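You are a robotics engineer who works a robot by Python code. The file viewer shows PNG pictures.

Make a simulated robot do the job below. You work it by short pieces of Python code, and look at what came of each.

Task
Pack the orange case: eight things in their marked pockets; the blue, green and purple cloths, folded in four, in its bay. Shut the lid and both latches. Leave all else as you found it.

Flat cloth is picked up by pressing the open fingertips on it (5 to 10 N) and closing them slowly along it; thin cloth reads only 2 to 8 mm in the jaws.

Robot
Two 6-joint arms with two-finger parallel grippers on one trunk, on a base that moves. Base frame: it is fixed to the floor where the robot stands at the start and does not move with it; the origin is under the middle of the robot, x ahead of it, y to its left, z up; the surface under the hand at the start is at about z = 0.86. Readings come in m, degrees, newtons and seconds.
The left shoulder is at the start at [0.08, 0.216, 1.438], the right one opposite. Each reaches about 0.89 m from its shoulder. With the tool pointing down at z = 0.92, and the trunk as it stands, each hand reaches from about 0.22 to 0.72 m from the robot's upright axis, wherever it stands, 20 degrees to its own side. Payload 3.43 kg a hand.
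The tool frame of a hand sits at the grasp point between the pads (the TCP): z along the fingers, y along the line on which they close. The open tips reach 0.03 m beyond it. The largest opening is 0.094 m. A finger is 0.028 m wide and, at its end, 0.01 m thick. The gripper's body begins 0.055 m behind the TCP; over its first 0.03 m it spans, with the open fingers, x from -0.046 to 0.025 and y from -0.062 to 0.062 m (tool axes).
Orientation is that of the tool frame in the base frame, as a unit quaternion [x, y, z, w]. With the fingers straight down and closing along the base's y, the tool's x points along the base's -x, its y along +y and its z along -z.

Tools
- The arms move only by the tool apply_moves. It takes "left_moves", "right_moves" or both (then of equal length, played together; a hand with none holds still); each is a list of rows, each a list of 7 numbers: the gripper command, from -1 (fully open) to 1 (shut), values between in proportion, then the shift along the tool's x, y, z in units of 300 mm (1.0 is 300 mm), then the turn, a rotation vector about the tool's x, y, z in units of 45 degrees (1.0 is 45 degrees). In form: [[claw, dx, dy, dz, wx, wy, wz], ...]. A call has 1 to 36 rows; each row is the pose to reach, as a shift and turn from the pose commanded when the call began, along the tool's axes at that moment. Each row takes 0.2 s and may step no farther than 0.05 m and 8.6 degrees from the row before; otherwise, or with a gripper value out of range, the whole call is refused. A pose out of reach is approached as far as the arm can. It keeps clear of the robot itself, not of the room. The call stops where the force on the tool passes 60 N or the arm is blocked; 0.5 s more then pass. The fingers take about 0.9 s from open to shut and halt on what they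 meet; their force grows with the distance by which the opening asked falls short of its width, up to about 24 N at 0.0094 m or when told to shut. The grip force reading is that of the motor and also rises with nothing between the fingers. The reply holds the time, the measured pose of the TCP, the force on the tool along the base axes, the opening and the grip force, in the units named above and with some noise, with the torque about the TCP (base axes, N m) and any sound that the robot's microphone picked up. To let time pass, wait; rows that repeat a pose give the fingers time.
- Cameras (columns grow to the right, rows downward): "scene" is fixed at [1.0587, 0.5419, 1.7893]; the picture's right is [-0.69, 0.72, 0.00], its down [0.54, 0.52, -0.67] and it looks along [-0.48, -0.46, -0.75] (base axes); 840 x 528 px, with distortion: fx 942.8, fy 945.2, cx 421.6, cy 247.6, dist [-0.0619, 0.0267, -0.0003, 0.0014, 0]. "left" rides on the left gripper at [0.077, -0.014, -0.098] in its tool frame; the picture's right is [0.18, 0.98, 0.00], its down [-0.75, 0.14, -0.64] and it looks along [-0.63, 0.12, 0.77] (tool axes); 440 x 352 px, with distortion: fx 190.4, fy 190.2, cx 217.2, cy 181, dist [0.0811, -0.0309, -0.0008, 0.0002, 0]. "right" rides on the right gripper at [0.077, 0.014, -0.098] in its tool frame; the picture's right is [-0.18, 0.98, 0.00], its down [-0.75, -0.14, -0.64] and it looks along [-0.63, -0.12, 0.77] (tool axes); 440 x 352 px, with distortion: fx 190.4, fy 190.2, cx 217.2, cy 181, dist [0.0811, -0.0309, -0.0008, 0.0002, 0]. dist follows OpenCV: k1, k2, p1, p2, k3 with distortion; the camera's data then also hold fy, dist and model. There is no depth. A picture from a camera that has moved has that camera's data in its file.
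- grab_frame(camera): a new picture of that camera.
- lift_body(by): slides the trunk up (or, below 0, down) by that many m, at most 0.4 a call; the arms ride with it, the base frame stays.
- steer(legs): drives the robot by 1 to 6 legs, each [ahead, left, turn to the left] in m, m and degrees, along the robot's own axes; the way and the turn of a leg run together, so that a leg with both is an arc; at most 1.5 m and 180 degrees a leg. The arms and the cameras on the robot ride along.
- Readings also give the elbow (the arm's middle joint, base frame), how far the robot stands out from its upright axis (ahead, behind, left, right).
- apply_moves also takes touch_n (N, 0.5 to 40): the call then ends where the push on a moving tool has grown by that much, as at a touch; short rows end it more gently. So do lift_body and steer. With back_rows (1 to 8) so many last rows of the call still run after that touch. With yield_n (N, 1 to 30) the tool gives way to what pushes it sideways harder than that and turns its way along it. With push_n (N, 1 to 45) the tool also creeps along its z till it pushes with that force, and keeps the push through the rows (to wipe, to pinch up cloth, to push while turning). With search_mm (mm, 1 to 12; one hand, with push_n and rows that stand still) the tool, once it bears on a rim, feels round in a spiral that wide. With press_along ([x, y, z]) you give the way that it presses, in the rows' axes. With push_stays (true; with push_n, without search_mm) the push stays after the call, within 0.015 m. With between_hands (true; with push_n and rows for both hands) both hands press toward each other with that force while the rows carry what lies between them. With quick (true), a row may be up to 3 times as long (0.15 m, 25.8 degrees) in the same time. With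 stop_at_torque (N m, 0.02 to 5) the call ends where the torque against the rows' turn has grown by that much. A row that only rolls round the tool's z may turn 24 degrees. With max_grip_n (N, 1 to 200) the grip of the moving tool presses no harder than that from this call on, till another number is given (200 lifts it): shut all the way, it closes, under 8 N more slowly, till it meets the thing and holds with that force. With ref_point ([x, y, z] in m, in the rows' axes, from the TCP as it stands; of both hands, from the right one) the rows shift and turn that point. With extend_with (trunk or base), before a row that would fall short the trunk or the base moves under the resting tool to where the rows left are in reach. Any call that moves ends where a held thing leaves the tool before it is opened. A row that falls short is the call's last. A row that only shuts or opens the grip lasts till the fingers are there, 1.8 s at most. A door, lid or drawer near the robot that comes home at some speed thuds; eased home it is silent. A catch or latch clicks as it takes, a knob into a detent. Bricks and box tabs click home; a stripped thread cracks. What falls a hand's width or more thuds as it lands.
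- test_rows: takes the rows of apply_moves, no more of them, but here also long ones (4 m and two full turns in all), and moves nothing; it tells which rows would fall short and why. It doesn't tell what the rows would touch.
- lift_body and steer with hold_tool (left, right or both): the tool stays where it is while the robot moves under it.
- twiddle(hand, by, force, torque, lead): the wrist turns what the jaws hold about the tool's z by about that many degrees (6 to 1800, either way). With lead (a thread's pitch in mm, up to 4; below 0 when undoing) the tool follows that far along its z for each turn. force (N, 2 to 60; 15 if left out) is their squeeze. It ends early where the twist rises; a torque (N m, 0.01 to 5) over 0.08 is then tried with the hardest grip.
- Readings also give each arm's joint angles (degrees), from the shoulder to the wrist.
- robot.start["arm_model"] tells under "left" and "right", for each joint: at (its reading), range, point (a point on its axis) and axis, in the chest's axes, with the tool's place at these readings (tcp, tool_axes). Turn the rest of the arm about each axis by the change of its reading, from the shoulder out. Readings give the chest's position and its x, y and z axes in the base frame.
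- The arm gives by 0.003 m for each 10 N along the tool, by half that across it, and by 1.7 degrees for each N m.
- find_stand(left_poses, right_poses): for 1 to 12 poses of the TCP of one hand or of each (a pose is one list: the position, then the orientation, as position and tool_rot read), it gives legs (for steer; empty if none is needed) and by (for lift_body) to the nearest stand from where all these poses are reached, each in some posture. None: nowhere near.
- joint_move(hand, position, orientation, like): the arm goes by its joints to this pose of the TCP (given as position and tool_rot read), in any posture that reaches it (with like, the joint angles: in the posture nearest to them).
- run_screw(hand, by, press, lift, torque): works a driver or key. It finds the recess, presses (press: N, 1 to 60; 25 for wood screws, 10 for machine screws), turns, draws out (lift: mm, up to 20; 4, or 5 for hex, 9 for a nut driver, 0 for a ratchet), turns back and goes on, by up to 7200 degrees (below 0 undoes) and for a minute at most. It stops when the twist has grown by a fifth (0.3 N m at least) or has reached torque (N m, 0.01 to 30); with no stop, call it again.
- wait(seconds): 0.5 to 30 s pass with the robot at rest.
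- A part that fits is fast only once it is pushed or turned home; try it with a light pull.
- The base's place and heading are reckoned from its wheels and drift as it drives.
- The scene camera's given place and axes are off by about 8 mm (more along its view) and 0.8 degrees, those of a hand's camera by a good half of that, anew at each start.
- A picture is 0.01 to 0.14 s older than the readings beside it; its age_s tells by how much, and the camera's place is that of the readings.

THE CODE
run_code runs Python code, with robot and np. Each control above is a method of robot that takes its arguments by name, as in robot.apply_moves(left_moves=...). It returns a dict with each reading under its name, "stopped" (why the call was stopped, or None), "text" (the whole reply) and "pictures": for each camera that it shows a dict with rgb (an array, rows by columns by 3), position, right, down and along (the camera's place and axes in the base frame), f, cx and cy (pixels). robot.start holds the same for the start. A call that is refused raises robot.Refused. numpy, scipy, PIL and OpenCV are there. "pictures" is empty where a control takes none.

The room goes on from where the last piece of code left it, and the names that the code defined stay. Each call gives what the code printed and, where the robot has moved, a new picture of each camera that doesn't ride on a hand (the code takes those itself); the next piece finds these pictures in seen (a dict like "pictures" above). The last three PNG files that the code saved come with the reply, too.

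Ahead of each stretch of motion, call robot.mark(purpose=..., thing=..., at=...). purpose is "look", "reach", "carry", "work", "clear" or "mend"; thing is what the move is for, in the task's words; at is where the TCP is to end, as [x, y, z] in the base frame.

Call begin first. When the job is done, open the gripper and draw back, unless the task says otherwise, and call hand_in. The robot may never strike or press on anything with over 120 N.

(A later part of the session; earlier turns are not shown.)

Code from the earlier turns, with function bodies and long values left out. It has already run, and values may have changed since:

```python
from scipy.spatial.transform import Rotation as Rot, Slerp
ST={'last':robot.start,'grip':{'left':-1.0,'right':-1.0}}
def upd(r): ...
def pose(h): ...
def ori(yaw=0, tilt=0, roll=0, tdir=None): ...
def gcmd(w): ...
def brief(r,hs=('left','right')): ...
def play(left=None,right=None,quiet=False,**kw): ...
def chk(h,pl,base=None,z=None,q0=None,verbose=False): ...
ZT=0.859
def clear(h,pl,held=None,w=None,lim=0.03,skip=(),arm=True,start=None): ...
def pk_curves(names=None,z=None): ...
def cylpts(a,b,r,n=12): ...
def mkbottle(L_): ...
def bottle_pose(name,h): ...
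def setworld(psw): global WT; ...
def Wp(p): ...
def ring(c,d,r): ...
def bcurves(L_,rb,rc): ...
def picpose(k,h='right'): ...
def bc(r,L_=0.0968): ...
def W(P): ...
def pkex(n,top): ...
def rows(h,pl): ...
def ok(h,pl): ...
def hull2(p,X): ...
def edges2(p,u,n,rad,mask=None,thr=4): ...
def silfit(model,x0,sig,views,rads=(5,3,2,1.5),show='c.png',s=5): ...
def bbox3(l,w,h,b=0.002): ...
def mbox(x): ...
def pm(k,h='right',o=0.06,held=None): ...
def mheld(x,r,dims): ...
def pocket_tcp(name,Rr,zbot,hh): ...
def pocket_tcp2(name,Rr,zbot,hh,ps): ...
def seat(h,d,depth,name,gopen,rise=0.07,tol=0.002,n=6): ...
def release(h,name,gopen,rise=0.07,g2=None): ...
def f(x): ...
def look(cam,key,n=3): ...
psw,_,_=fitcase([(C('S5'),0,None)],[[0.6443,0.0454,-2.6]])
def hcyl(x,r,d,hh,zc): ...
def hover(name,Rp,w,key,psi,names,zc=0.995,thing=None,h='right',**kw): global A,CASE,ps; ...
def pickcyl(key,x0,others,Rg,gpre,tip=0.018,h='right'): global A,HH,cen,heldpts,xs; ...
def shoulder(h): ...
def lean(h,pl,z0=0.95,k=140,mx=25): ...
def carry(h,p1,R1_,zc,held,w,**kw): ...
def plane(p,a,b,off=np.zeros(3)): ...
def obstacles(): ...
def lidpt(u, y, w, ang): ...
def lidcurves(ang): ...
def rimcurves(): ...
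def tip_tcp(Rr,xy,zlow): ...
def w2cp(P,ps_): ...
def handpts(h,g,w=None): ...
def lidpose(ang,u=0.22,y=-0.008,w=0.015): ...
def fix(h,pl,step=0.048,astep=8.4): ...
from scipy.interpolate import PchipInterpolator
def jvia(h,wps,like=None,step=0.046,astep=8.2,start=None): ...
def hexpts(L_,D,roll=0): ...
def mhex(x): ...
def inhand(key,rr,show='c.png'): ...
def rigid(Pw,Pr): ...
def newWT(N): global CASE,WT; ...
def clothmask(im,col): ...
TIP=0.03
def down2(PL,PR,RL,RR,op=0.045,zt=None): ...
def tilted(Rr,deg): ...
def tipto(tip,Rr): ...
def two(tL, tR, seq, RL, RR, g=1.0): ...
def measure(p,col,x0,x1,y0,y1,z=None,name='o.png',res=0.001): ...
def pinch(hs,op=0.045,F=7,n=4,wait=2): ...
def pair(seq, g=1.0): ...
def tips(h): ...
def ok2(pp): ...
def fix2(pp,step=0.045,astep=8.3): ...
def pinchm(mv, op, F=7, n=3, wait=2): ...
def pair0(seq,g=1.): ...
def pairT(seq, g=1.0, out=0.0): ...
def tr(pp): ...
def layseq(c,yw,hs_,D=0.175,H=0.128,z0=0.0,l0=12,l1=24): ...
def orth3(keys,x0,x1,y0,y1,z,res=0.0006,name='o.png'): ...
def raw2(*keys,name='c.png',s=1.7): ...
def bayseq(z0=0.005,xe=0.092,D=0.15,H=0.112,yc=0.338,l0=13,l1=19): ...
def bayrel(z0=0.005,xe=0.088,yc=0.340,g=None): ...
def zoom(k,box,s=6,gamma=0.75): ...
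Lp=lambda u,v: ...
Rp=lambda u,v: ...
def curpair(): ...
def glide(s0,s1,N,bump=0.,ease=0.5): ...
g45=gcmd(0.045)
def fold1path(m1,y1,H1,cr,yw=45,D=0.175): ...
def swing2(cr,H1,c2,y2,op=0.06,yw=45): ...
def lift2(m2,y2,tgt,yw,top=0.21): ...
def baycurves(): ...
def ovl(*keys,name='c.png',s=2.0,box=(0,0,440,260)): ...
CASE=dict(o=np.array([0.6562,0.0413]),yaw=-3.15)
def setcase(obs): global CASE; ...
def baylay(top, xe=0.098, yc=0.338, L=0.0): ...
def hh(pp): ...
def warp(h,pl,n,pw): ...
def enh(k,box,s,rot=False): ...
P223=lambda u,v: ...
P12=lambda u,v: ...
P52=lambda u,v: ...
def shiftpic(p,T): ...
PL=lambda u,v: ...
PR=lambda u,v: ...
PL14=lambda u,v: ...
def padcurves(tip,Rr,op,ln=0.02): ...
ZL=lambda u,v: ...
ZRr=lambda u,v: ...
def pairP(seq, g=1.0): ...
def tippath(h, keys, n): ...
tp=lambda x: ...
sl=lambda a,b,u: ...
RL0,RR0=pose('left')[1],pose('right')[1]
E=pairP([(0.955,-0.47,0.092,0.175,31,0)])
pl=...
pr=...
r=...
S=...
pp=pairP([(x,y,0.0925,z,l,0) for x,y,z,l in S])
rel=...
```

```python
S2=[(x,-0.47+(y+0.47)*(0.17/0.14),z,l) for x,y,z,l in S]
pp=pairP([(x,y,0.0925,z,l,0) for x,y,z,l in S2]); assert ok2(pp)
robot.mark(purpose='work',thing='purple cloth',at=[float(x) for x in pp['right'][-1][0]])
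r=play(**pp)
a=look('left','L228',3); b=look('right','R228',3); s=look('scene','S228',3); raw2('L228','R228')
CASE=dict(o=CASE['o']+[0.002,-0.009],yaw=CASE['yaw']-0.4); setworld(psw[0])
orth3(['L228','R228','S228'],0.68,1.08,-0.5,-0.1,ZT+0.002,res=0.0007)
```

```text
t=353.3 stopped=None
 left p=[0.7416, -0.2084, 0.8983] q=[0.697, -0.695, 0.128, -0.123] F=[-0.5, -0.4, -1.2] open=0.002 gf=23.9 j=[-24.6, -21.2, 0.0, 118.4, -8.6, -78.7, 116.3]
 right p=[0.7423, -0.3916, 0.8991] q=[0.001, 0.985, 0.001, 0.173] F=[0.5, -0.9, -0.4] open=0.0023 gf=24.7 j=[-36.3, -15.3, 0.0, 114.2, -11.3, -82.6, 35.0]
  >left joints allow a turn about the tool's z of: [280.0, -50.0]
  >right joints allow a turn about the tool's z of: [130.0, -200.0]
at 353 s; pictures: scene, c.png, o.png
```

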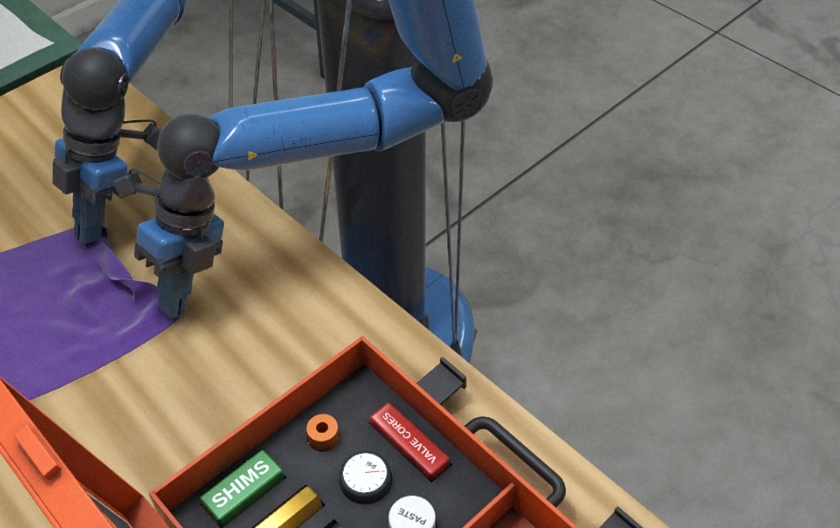

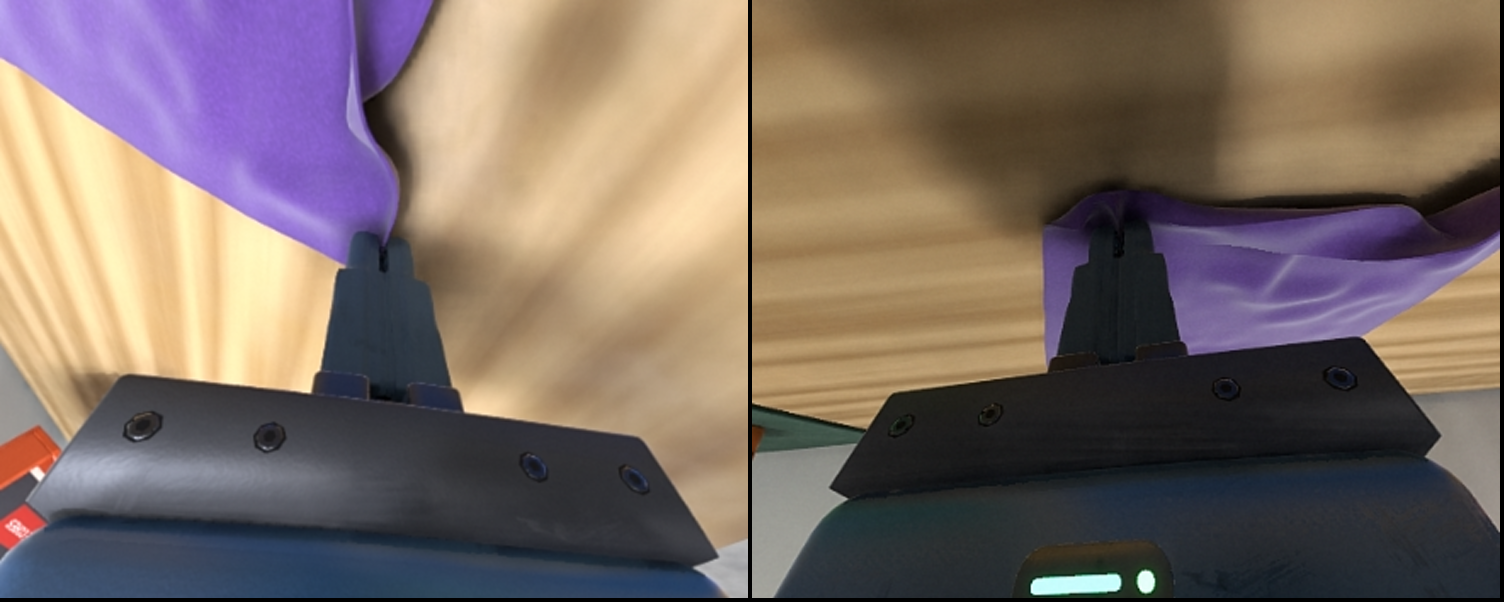

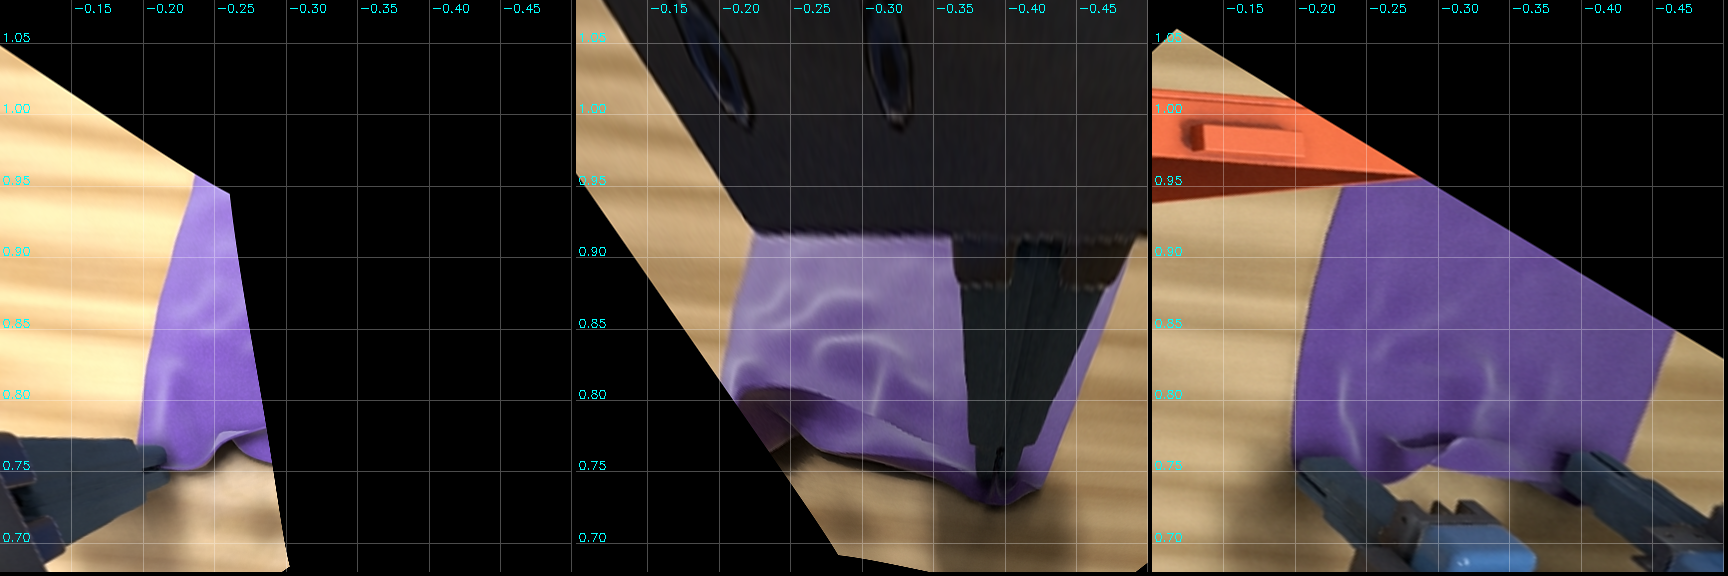

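```python
g24=gcmd(0.026)
seq=[(0.751,-0.30,0.095,0.02,21,-1),(0.747,-0.30,0.098,0.03,23,-2.5),(0.742,-0.30,0.099,0.036,25,-4),(0.742,-0.30,0.099,0.036,25,-4,g24),(0.742,-0.30,0.099,0.036,25,-4,g24),(0.738,-0.30,0.101,0.046,23,-4,g24),(0.738,-0.30,0.103,0.065,20,-4,g24)]
pp=pairP(seq); assert ok2(pp); hh(pp)
robot.mark(purpose='clear',thing='purple cloth',at=[float(x) for x in pp['right'][-1][0]])
r=play(**pp)
a=look('left','L229',3); b=look('right','R229',3); s=look('scene','S229',3); raw2('L229','R229')
orth3(['L229','R229','S229'],0.66,1.06,-0.52,-0.12,ZT+0.002,res=0.0007)
```

```text
hand-hand mm [31 37 39 39 39 43 47]
t=355.6 stopped=None
 left p=[0.7347, -0.1966, 0.9517] q=[-0.669, 0.723, -0.126, 0.116] F=[-0.4, -0.5, -1.1] open=0.0257 gf=0.1 j=[-21.3, -22.2, 0.0, 128.9, -6.0, -87.9, 107.3]
 right p=[0.7208, -0.4013, 0.9525] q=[0.033, 0.984, -0.006, 0.174] F=[-2.9, -0.3, -1.8] open=0.0265 gf=0.2 j=[-38.5, -17.6, 0.0, 125.7, -13.0, -92.6, 38.8]
  >left joints allow a turn about the tool's z of: [280.0, -60.0]
  >right joints allow a turn about the tool's z of: [130.0, -210.0]
at 356 s; pictures: scene, c.png, o.png
```

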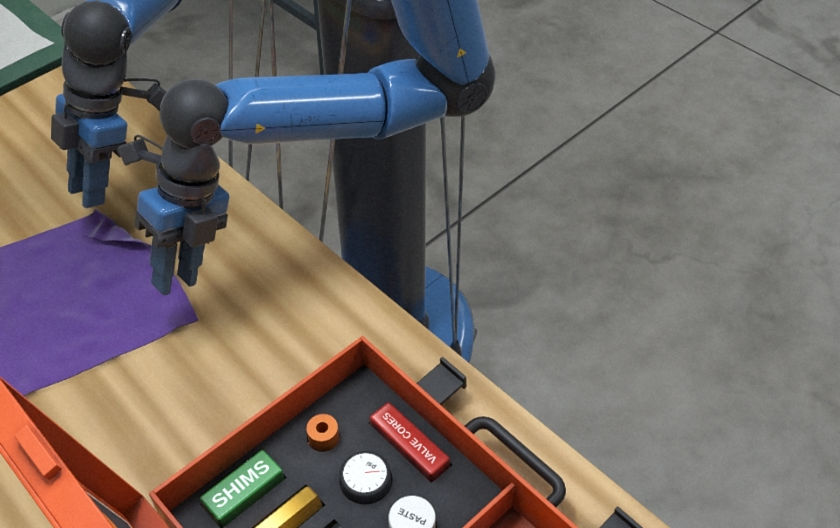

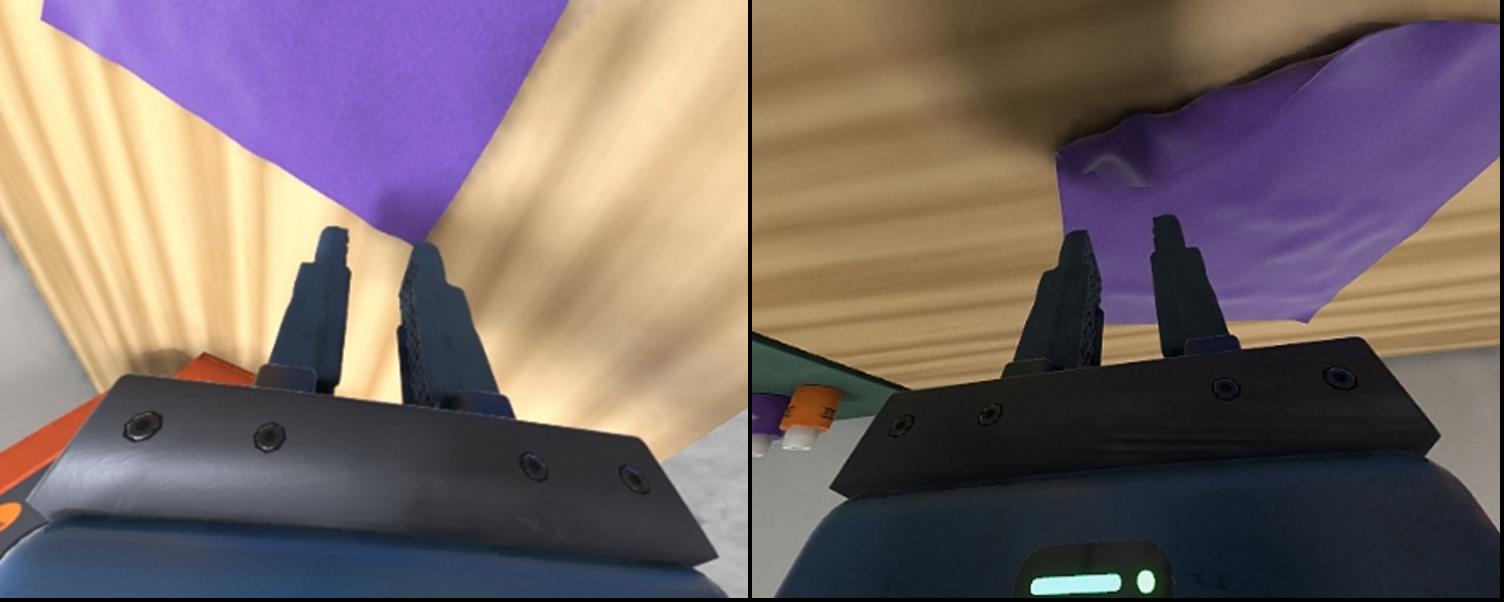

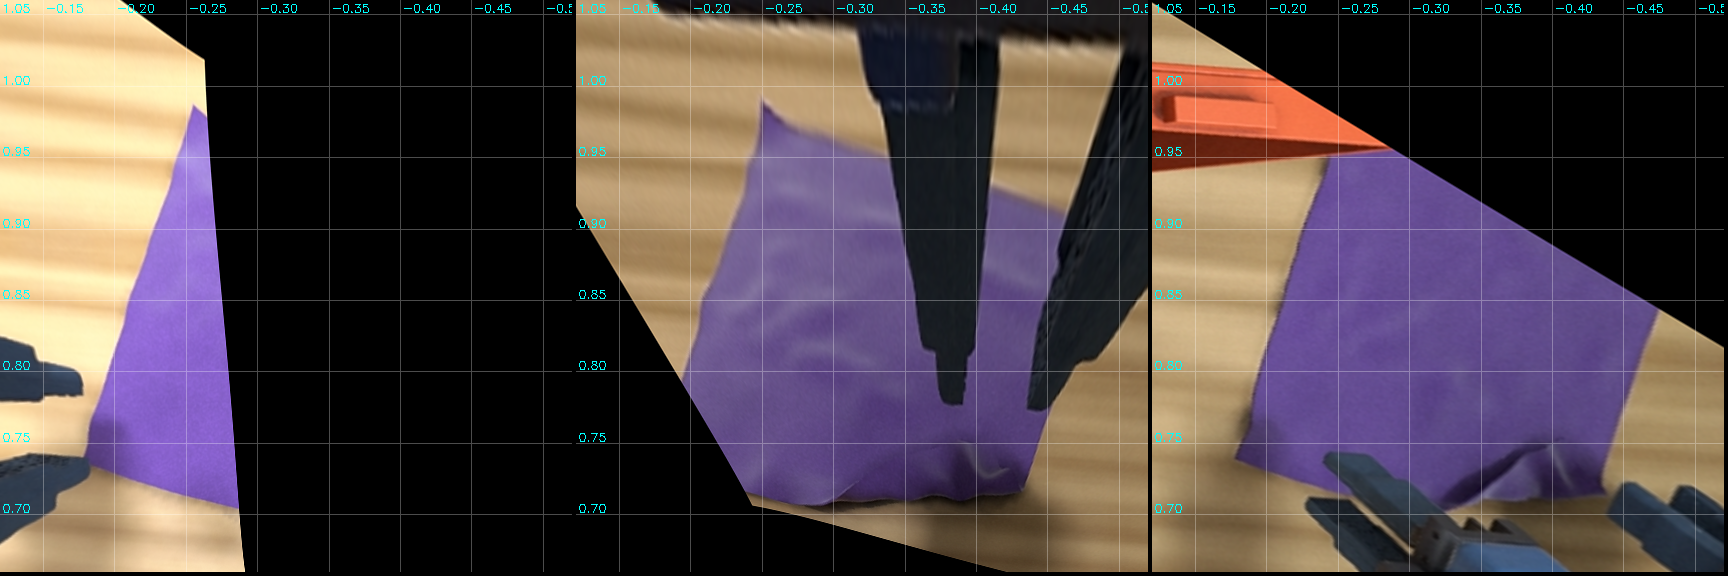

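```python
def pairQ(seq,g=1.):
    # both close across the line; the left camera points inward
    o=pairT(seq,g); o['left']=[(p,Rr*Rot.from_euler('z',180,degrees=True),gg) for p,Rr,gg in o['left']]; return o
E=pairQ([(0.824,-0.340,0.089,0.048,3,-17,g45)])
pl=tippath('left',[(tp(E['left'][0]),E['left'][0][1],1)],11); pr=tippath('right',[(tp(E['right'][0]),E['right'][0][1],1)],11)
gs=np.linspace(ST['grip']['left'],g45,12)[1:]; pp={'left':[(a[0],a[1],g) for a,g in zip(pl,gs)],'right':[(a[0],a[1],g) for a,g in zip(pr,gs)]}
assert ok2(pp); hh(pp); chk('left',pp['left']); chk('right',pp['right'])
robot.mark(purpose='reach',thing='purple cloth',at=[float(x) for x in pp['right'][-1][0]])
r=play(**pp)
a=look('left','L230',3); b=look('right','R230',3); s=look('scene','S230',3); raw2('L230','R230')
orth3(['L230','R230','S230'],0.64,1.04,-0.54,-0.14,ZT+0.001,res=0.00065)
```

```text
hand-hand mm [44 40 38 36 35 37 41 38 34 32 31]
left rows 11 max err 0.0000 at 0 qmin [ -21.  -19.    0.  100.   -5. -104.   94.] qmax [-20.   7.   0. 127.  -0. -90. 106.]
right rows 11 max err 0.0000 at 0 qmin [ -36.  -17.    0.  109.  -11. -106.  -53.] qmax [-21.  -0.   0. 125.  -1. -93.  29.]
t=358.3 stopped=None
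 left p=[0.848, -0.2545, 0.9373] q=[-0.595, 0.803, -0.022, 0.015] F=[0.2, 1.2, -0.9] open=0.0449 gf=0.0 j=[-19.7, 6.9, 0.0, 100.3, -0.1, -104.3, 94.0]
 right p=[0.7967, -0.4238, 0.9377] q=[-0.594, 0.804, -0.023, 0.015] F=[-1.9, -0.7, -0.7] open=0.0452 gf=0.1 j=[-21.6, -0.3, 0.0, 108.9, -2.1, -106.3, -53.1]
  >left joints allow a turn about the tool's z of: [260.0, -70.0]
  >right joints allow a turn about the tool's z of: [220.0, -110.0]
at 358 s; pictures: scene, c.png, o.png
```

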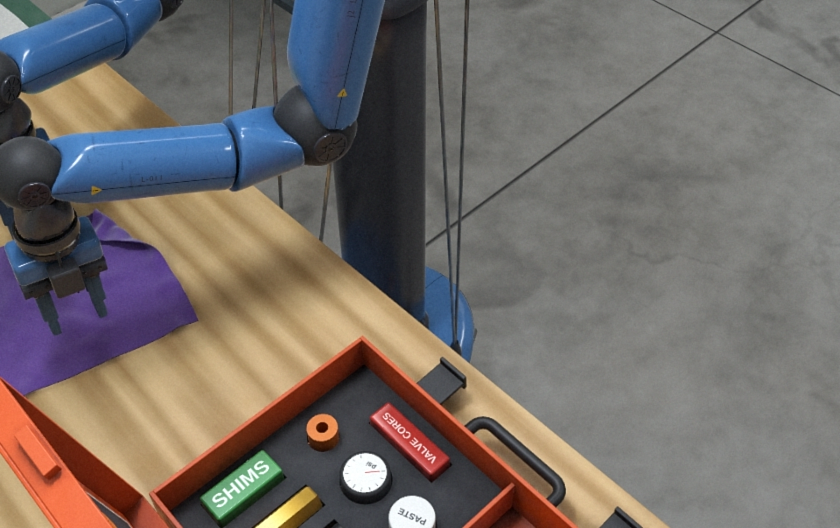

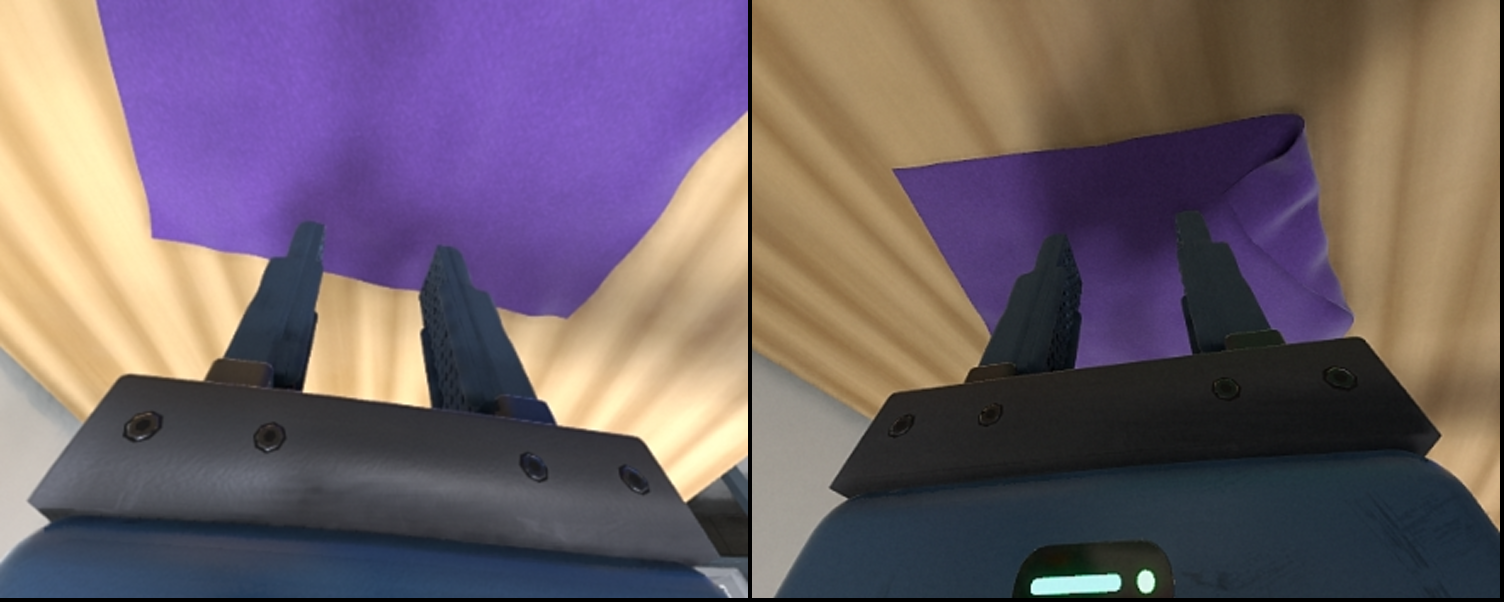

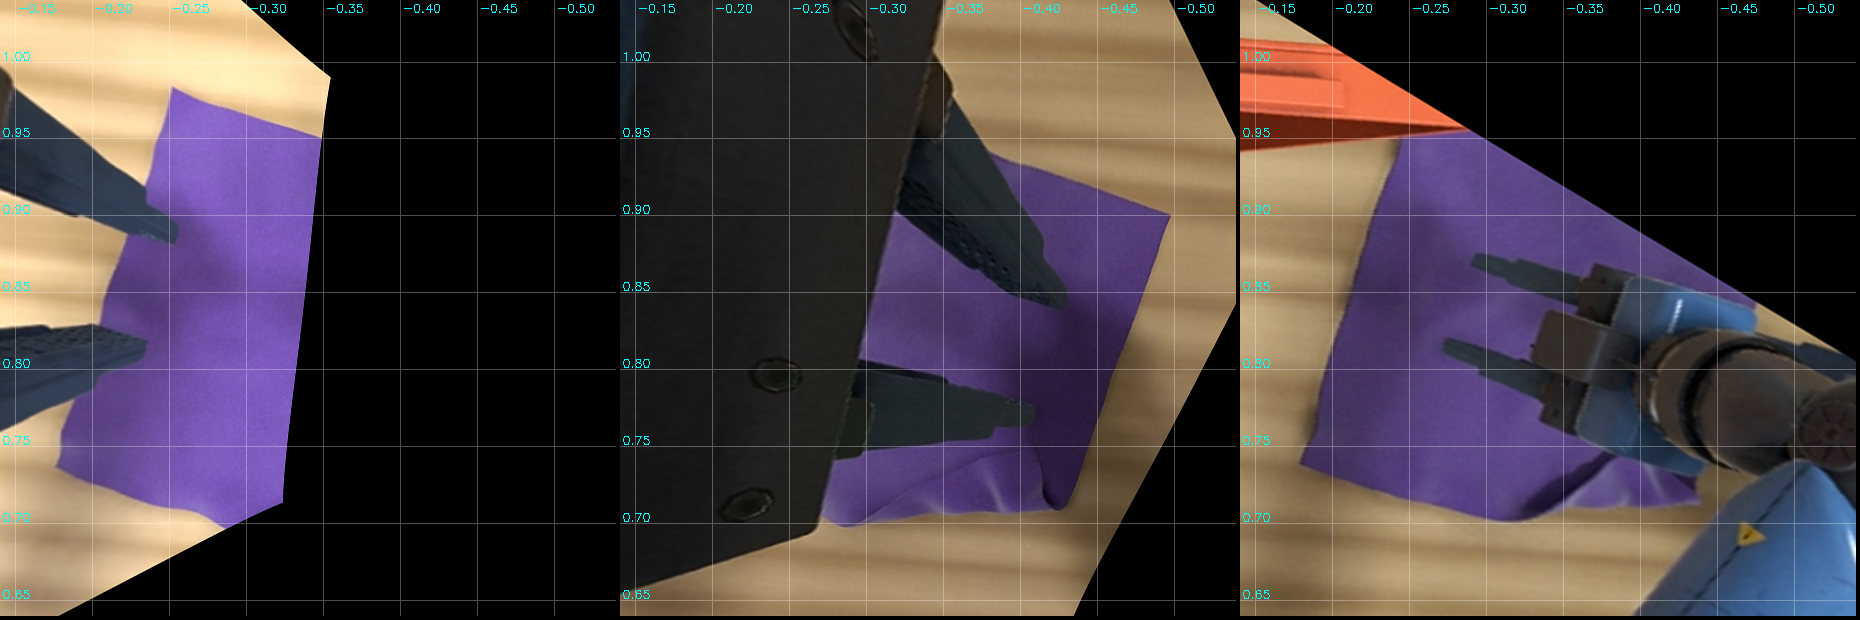

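```python
m1=np.array([0.8198,-0.334]); y1=-18.8; H1=0.087
pp=pairQ([(*m1,H1,0.022,0.5,y1,g45),(*m1,H1,0.005,0,y1,g45)]); assert ok2(pp); hh(pp)
robot.mark(purpose='reach',thing='purple cloth',at=[float(x) for x in pp['right'][-1][0]])
r=play(**pp,quiet=True)
robot.mark(purpose='work',thing='purple cloth',at=[float(x) for x in pp['right'][-1][0]])
r=pinch(('left','right'),op=0.045,F=7,n=4,wait=2)
a=look('left','L231',2); b=look('right','R231',2); raw2('L231','R231')
cr=np.array([0.822,-0.285]); seq=fold1path(m1,y1,0.0865,cr,yw=-45)
seq=[(s[0],s[1],s[2],s[3]+(0.012 if 5<=i<len(seq)-10 else 0),s[4]+(3 if 3<=i<len(seq)-10 else 0),s[5]) for i,s in enumerate(seq)]
pp=pairQ(seq); print(np.round(np.array(seq),3)); print(ok2(pp)); chk('left',pp['left']); chk('right',pp['right']); hh(pp)
```

```text
hand-hand mm [27 27]
t=366.3 stopped=None
 left p=[0.8468, -0.2523, 0.8914] q=[-0.584, 0.812, -0.002, 0.003] F=[-2.2, 1.0, 6.8] open=0.0027 gf=3.5 j=[-19.4, 7.5, 0.0, 91.3, -0.1, -98.5, 92.0]
 right p=[0.7922, -0.4154, 0.8914] q=[-0.581, 0.814, -0.002, 0.003] F=[-0.3, 0.2, 8.9] open=0.0027 gf=5.2 j=[-22.0, -0.2, 0.0, 100.4, -0.1, -99.9, -50.3]
  >left joints allow a turn about the tool's z of: [260.0, -80.0]
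  >right joints allow a turn about the tool's z of: [220.0, -120.0]
[[  0.82   -0.334   0.086   0.018   0.    -18.8  ]
 [  0.82   -0.334   0.086   0.045   1.    -18.8  ]
 [  0.82   -0.334   0.086   0.075   4.    -18.8  ]
 [  0.822  -0.335   0.086   0.103  11.    -18.8  ]
 [  0.827  -0.337   0.086   0.127  15.    -18.8  ]
 [  0.844  -0.346   0.086   0.162  17.036 -22.397]
 [  0.871  -0.363   0.086   0.162  18.505 -28.423]
 [  0.902  -0.382   0.086   0.162  18.998 -35.377]
 [  0.929  -0.399   0.086   0.162  18.377 -41.403]
 [  0.946  -0.409   0.086   0.156  16.816 -45.   ]
 [  0.946  -0.409   0.086   0.137  14.    -45.   ]
 [  0.933  -0.396   0.086   0.123  14.    -45.   ]
 [  0.921  -0.384   0.086   0.109  15.    -45.   ]
 [  0.907  -0.37    0.086   0.09   16.5   -45.   ]
 [  0.891  -0.354   0.086   0.069  18.2   -45.   ]
 [  0.875  -0.338   0.086   0.05   19.8   -45.   ]
 [  0.858  -0.321   0.086   0.033  21.5   -45.   ]
 [  0.842  -0.305   0.086   0.02   23.2   -45.   ]
 [  0.829  -0.292   0.086   0.013  24.    -45.   ]
 [  0.822  -0.285   0.086   0.012  24.    -45.   ]]
True
left rows 20 max err 0.0000 at 10 qmin [ -20.   -1.    0.   77.   -0. -109.   52.] qmax [ -6.  32.   0. 118.  15. -79.  92.]
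right rows 20 max err 0.0031 at 5 qmin [ -49.   -2.    0.   99.  -24. -115.  -51.] qmax [-17.  12.   0. 126.   0. -99.  -0.]
hand-hand mm [26 26 26 26 26 26 26 26 26 26 26 26 26 26 26 26 26 26 26 26]
at 366 s; pictures: scene, c.png
```

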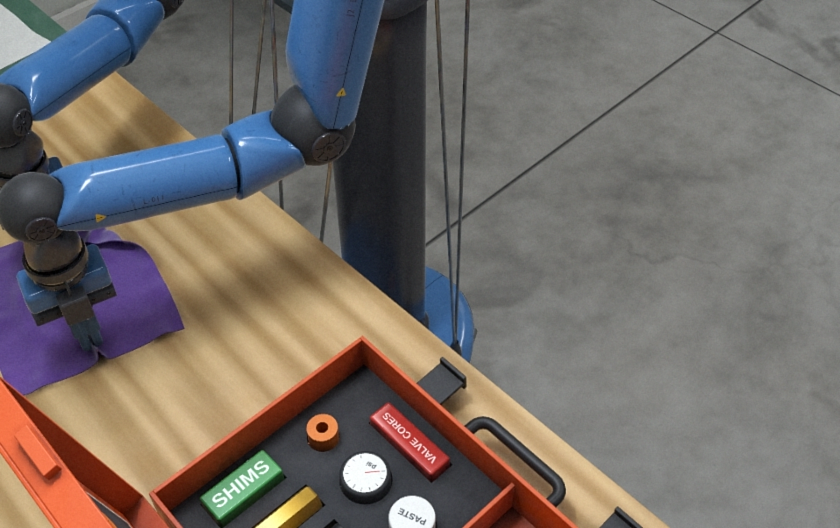

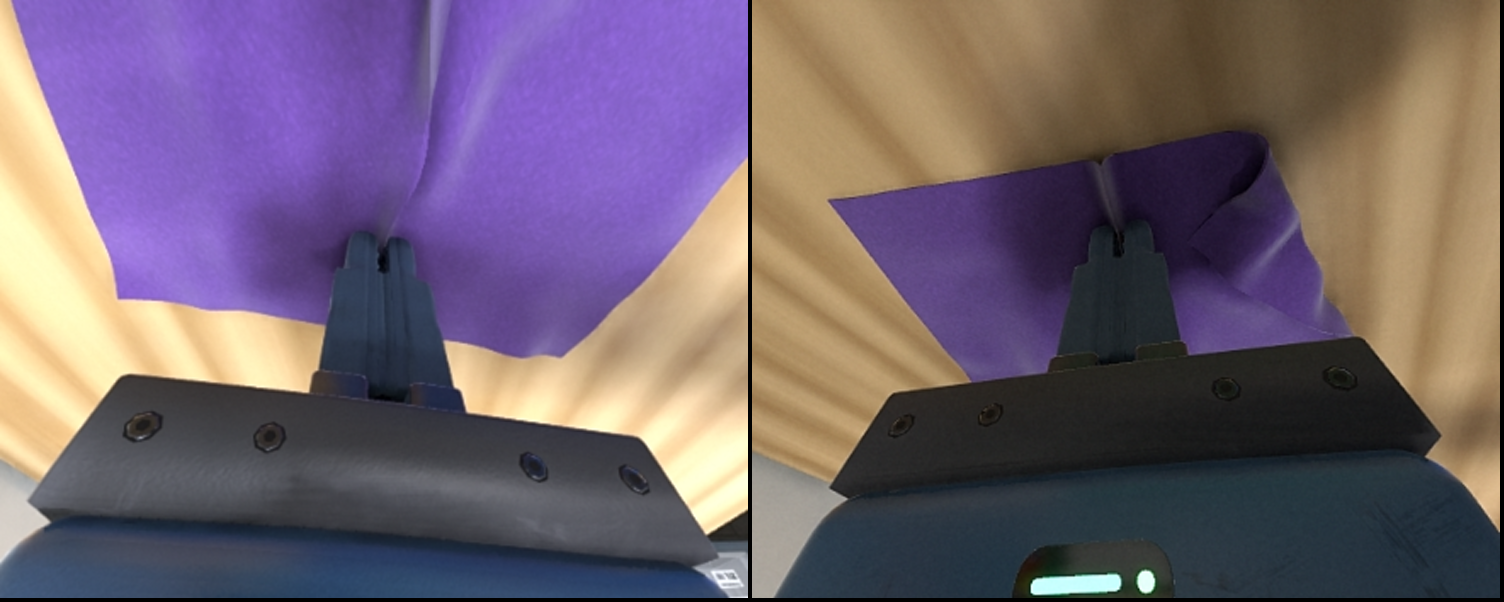

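```python
seq=[(s[0],s[1],s[2],s[3],s[4]+(2 if i in (4,5,6) else 0),s[5]) for i,s in enumerate(seq)]
pa=pairQ(seq[:10]); assert ok2(pa)
robot.mark(purpose='work',thing='purple cloth',at=[float(x) for x in pa['right'][-1][0]])
r=play(**pa)
a=look('left','L232',1); b=look('right','R232',1); raw2('L232','R232')
```

```text
t=368.9 stopped=None
 left p=[1.0002, -0.3424, 1.0403] q=[-0.377, 0.915, -0.133, 0.055] F=[0.3, -0.6, -1.3] open=0.0023 gf=23.5 j=[-20.1, 31.1, 0.0, 81.8, 6.7, -97.6, 67.9]
 right p=[0.8801, -0.4634, 1.0396] q=[-0.38, 0.914, -0.136, 0.054] F=[-0.2, -1.4, -2.1] open=0.0023 gf=4.8 j=[-18.8, 12.0, 0.0, 111.4, -16.5, -114.7, -35.6]
  >left joints allow a turn about the tool's z of: [240.0, -100.0]
  >right joints allow a turn about the tool's z of: [200.0, -130.0]
at 369 s; pictures: scene, c.png
```

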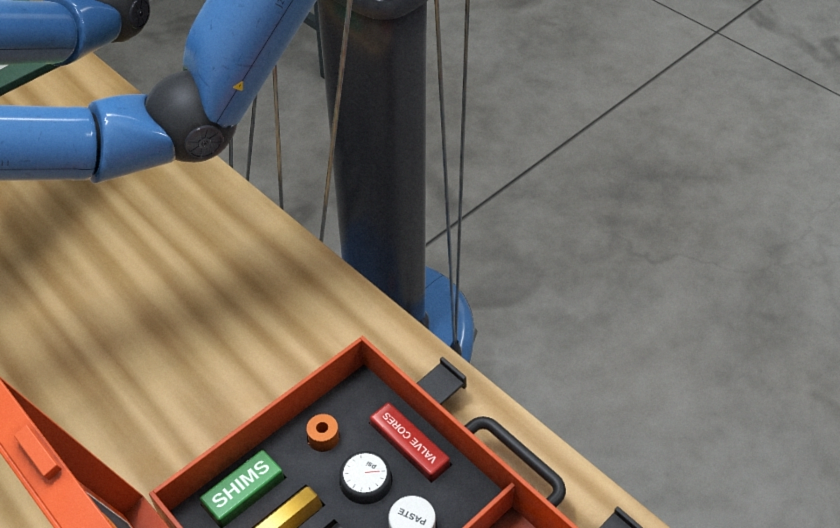

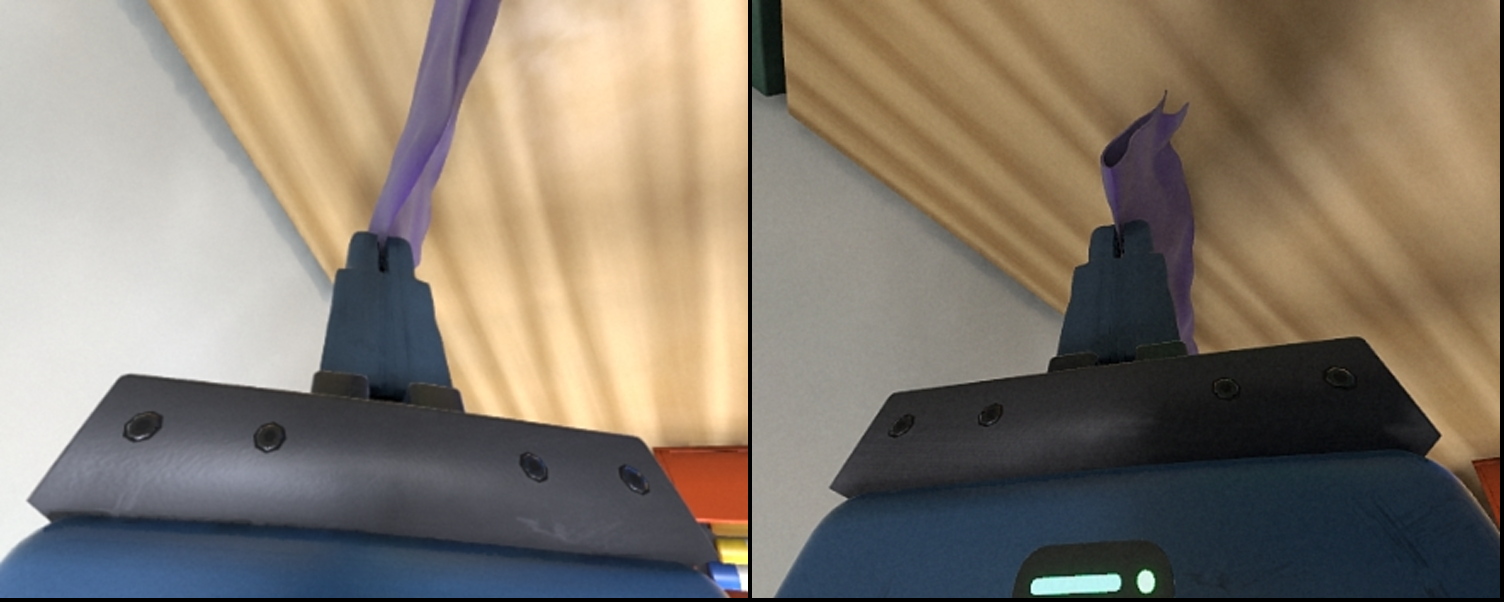

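```python
pb=pairQ(seq[10:]); assert ok2(pb)
robot.mark(purpose='work',thing='purple cloth',at=[float(x) for x in pb['right'][-1][0]])
r=play(**pb)
a=look('left','L233',2); b=look('right','R233',2); s=look('scene','S233',2); raw2('L233','R233'); orth3(['L233','R233','S233'],0.69,1.04,-0.50,-0.15,ZT+0.003,res=0.0006)
```

```text
t=374.0 stopped=None
 left p=[0.8744, -0.2155, 0.8971] q=[-0.376, 0.903, -0.193, 0.077] F=[-0.1, -0.3, -1.4] open=0.0023 gf=24.2 j=[-6.3, -1.1, 0.0, 99.4, 14.8, -79.3, 52.4]
 right p=[0.753, -0.3366, 0.8985] q=[-0.372, 0.905, -0.191, 0.076] F=[-0.5, -1.1, -0.4] open=0.0023 gf=5.6 j=[-49.5, -0.5, 0.0, 99.0, -24.0, -99.4, -0.3]
  >left joints allow a turn about the tool's z of: [220.0, -120.0]
  >right joints allow a turn about the tool's z of: [170.0, -170.0]
at 374 s; pictures: scene, c.png, o.png
```

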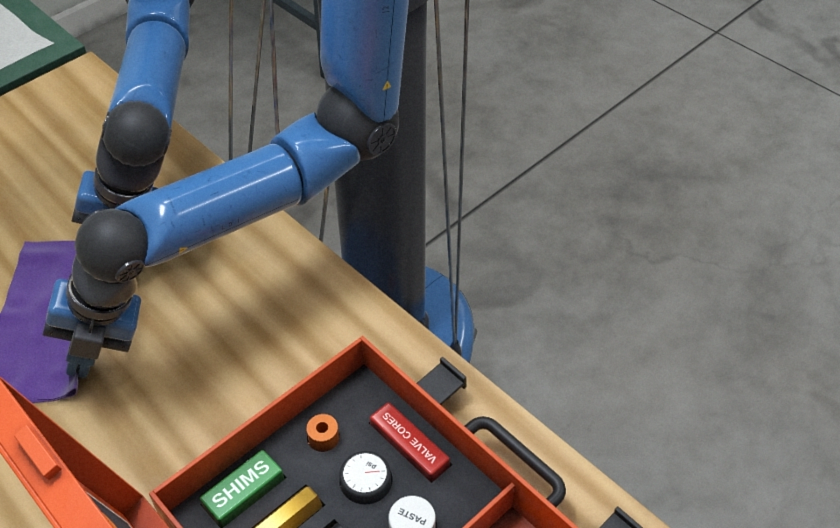

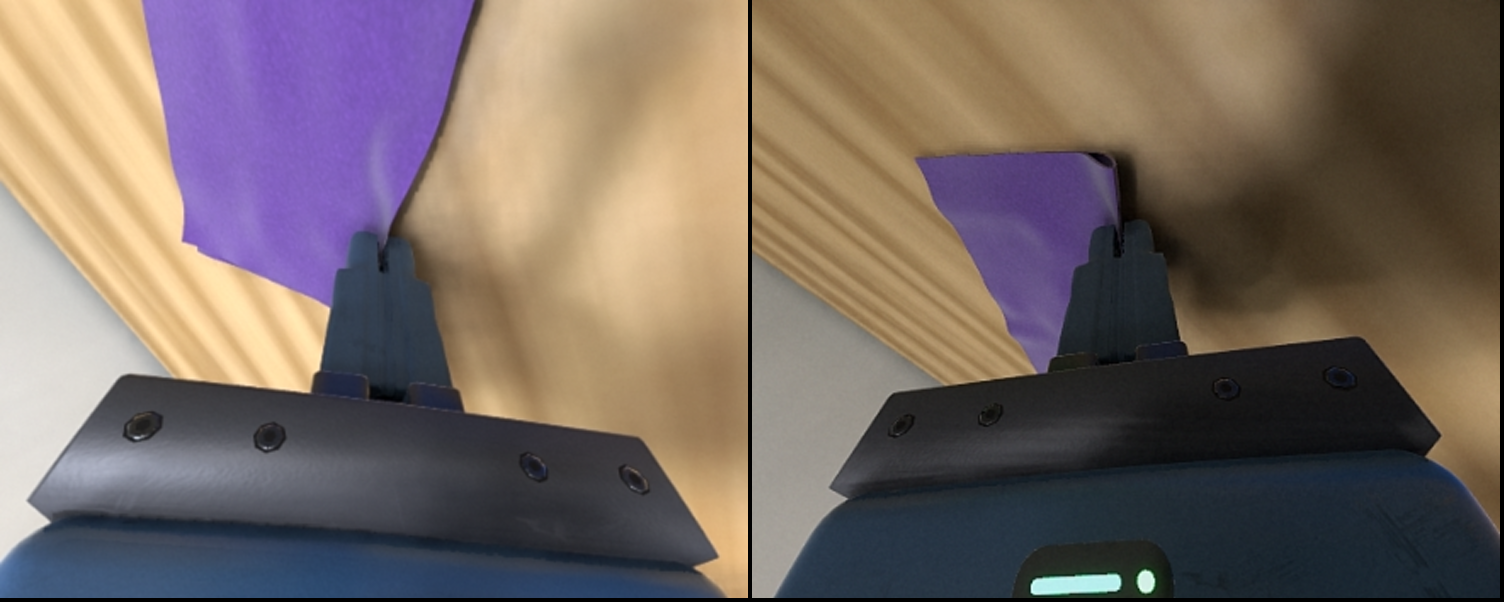

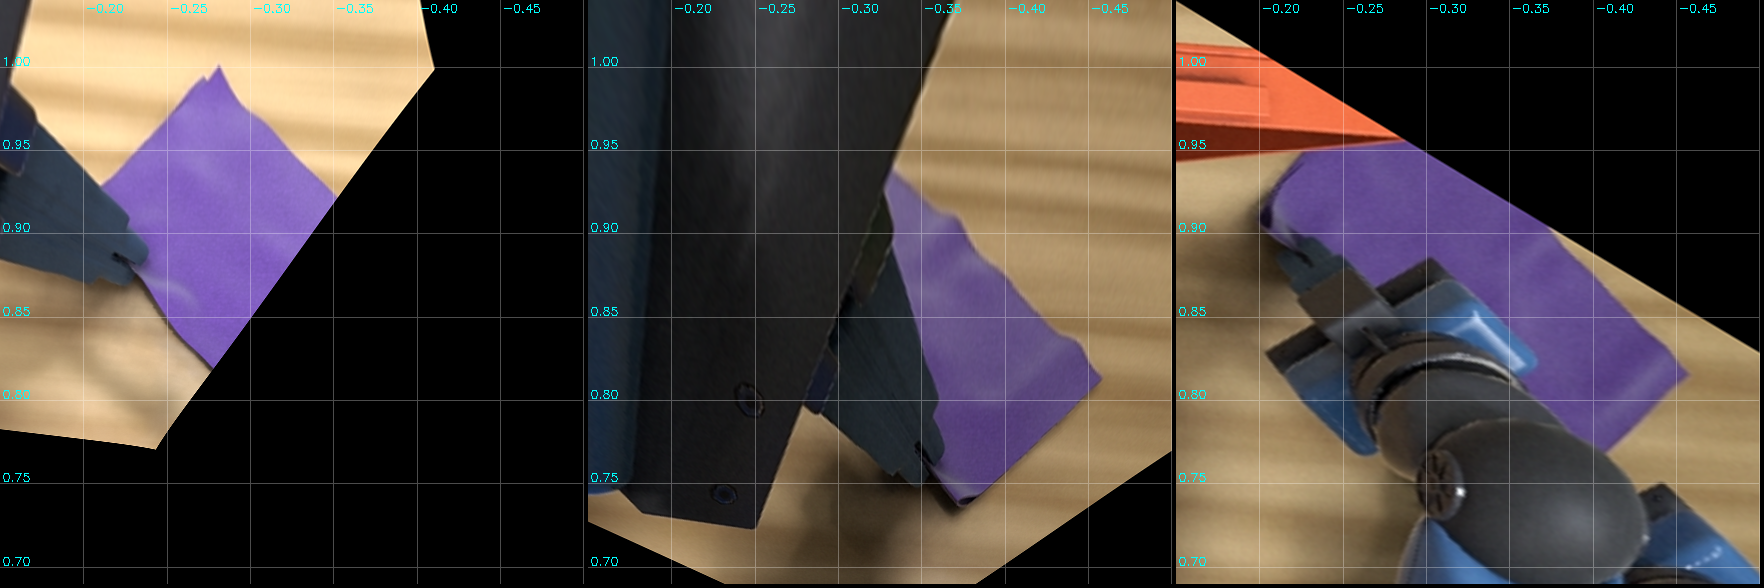

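```python
pp=swing2(cr,0.0865,np.array([0.861,-0.323]),45,yw=-45)
ex=[180]*5+list(180*(1-np.arange(1,14)/13))
pp['left']=[(p,Rr*Rot.from_euler('z',-e,degrees=True),g) for (p,Rr,g),e in zip(pp['left'],ex)]
for h in pp:
    Rr=[pose(h)[1]]+[x[1] for x in pp[h]]; print(np.round([np.degrees((a.inv()*b).magnitude()) for a,b in zip(Rr,Rr[1:])],1))
hh(pp); print(ok2(pp)); chk('left',pp['left']); chk('right',pp['right']); clear('left',pp['left'])
```

```text
[0.4 0.  0.  1.  2.  7.8 7.6 7.5 7.4 7.3 7.2 7.1 7.  7.  6.9 6.9 6.9 7. ]
[0.5 0.  0.  1.  2.  7.3 7.3 7.3 7.3 7.3 7.2 7.2 7.2 7.2 7.2 7.2 7.1 6.9]
hand-hand mm [26 26 26 26 26 22 21 34 51 54 55 50 42 37 34 31 26 20]
True
left rows 18 max err 0.0000 at 10 qmin [ -24.   -3.    0.  100.   -0. -104.  -19.] qmax [ -5.   4.   0. 113.  15. -79.  53.]
right rows 18 max err 0.0000 at 8 qmin [ -52.   -2.    0.   80.  -24. -108. -113.] qmax [-22.  21.   0. 113.   6. -99.   0.]
clearance mm: fing-table 2@0 | rows 18
at 374 s; pictures: scene
```

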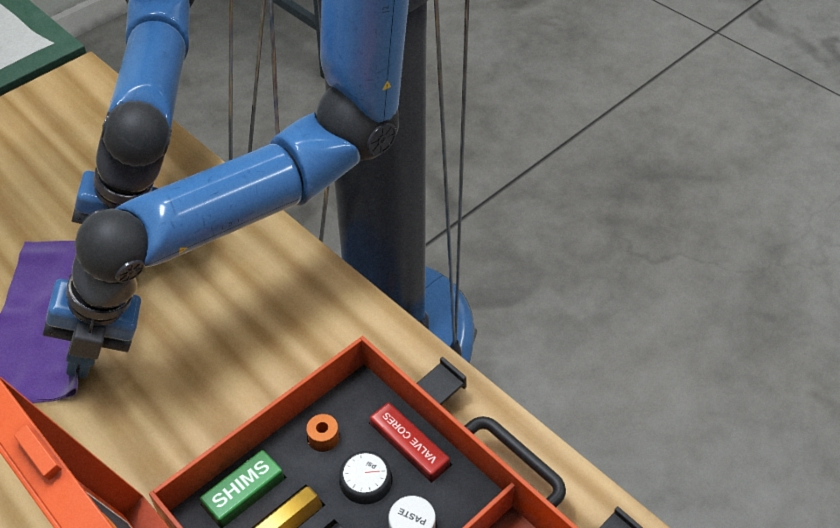

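```python
robot.mark(purpose='reach',thing='purple cloth',at=[float(x) for x in pp['right'][-1][0]])
r=play(**pp)
a=look('left','L234',3); b=look('right','R234',3); raw2('L234','R234'); orth3(['L234','R234'],0.69,1.04,-0.50,-0.15,ZT+0.003,res=0.0005)
```

```text
t=378.1 stopped=None
 left p=[0.825, -0.2878, 0.9331] q=[0.387, 0.921, -0.019, 0.052] F=[-0.3, 2.0, -1.3] open=0.0601 gf=0.1 j=[-24.4, 3.8, 0.0, 103.3, 1.9, -100.9, -19.5]
 right p=[0.8976, -0.3577, 0.9354] q=[0.923, -0.381, -0.046, -0.019] F=[0.0, -0.5, -2.3] open=0.0597 gf=0.1 j=[-21.8, 20.8, 0.0, 80.6, 5.3, -103.7, -113.5]
  >left joints allow a turn about the tool's z of: [150.0, -190.0]
  >right joints allow a turn about the tool's z of: [280.0, -50.0]
at 378 s; pictures: scene, c.png, o.png
```

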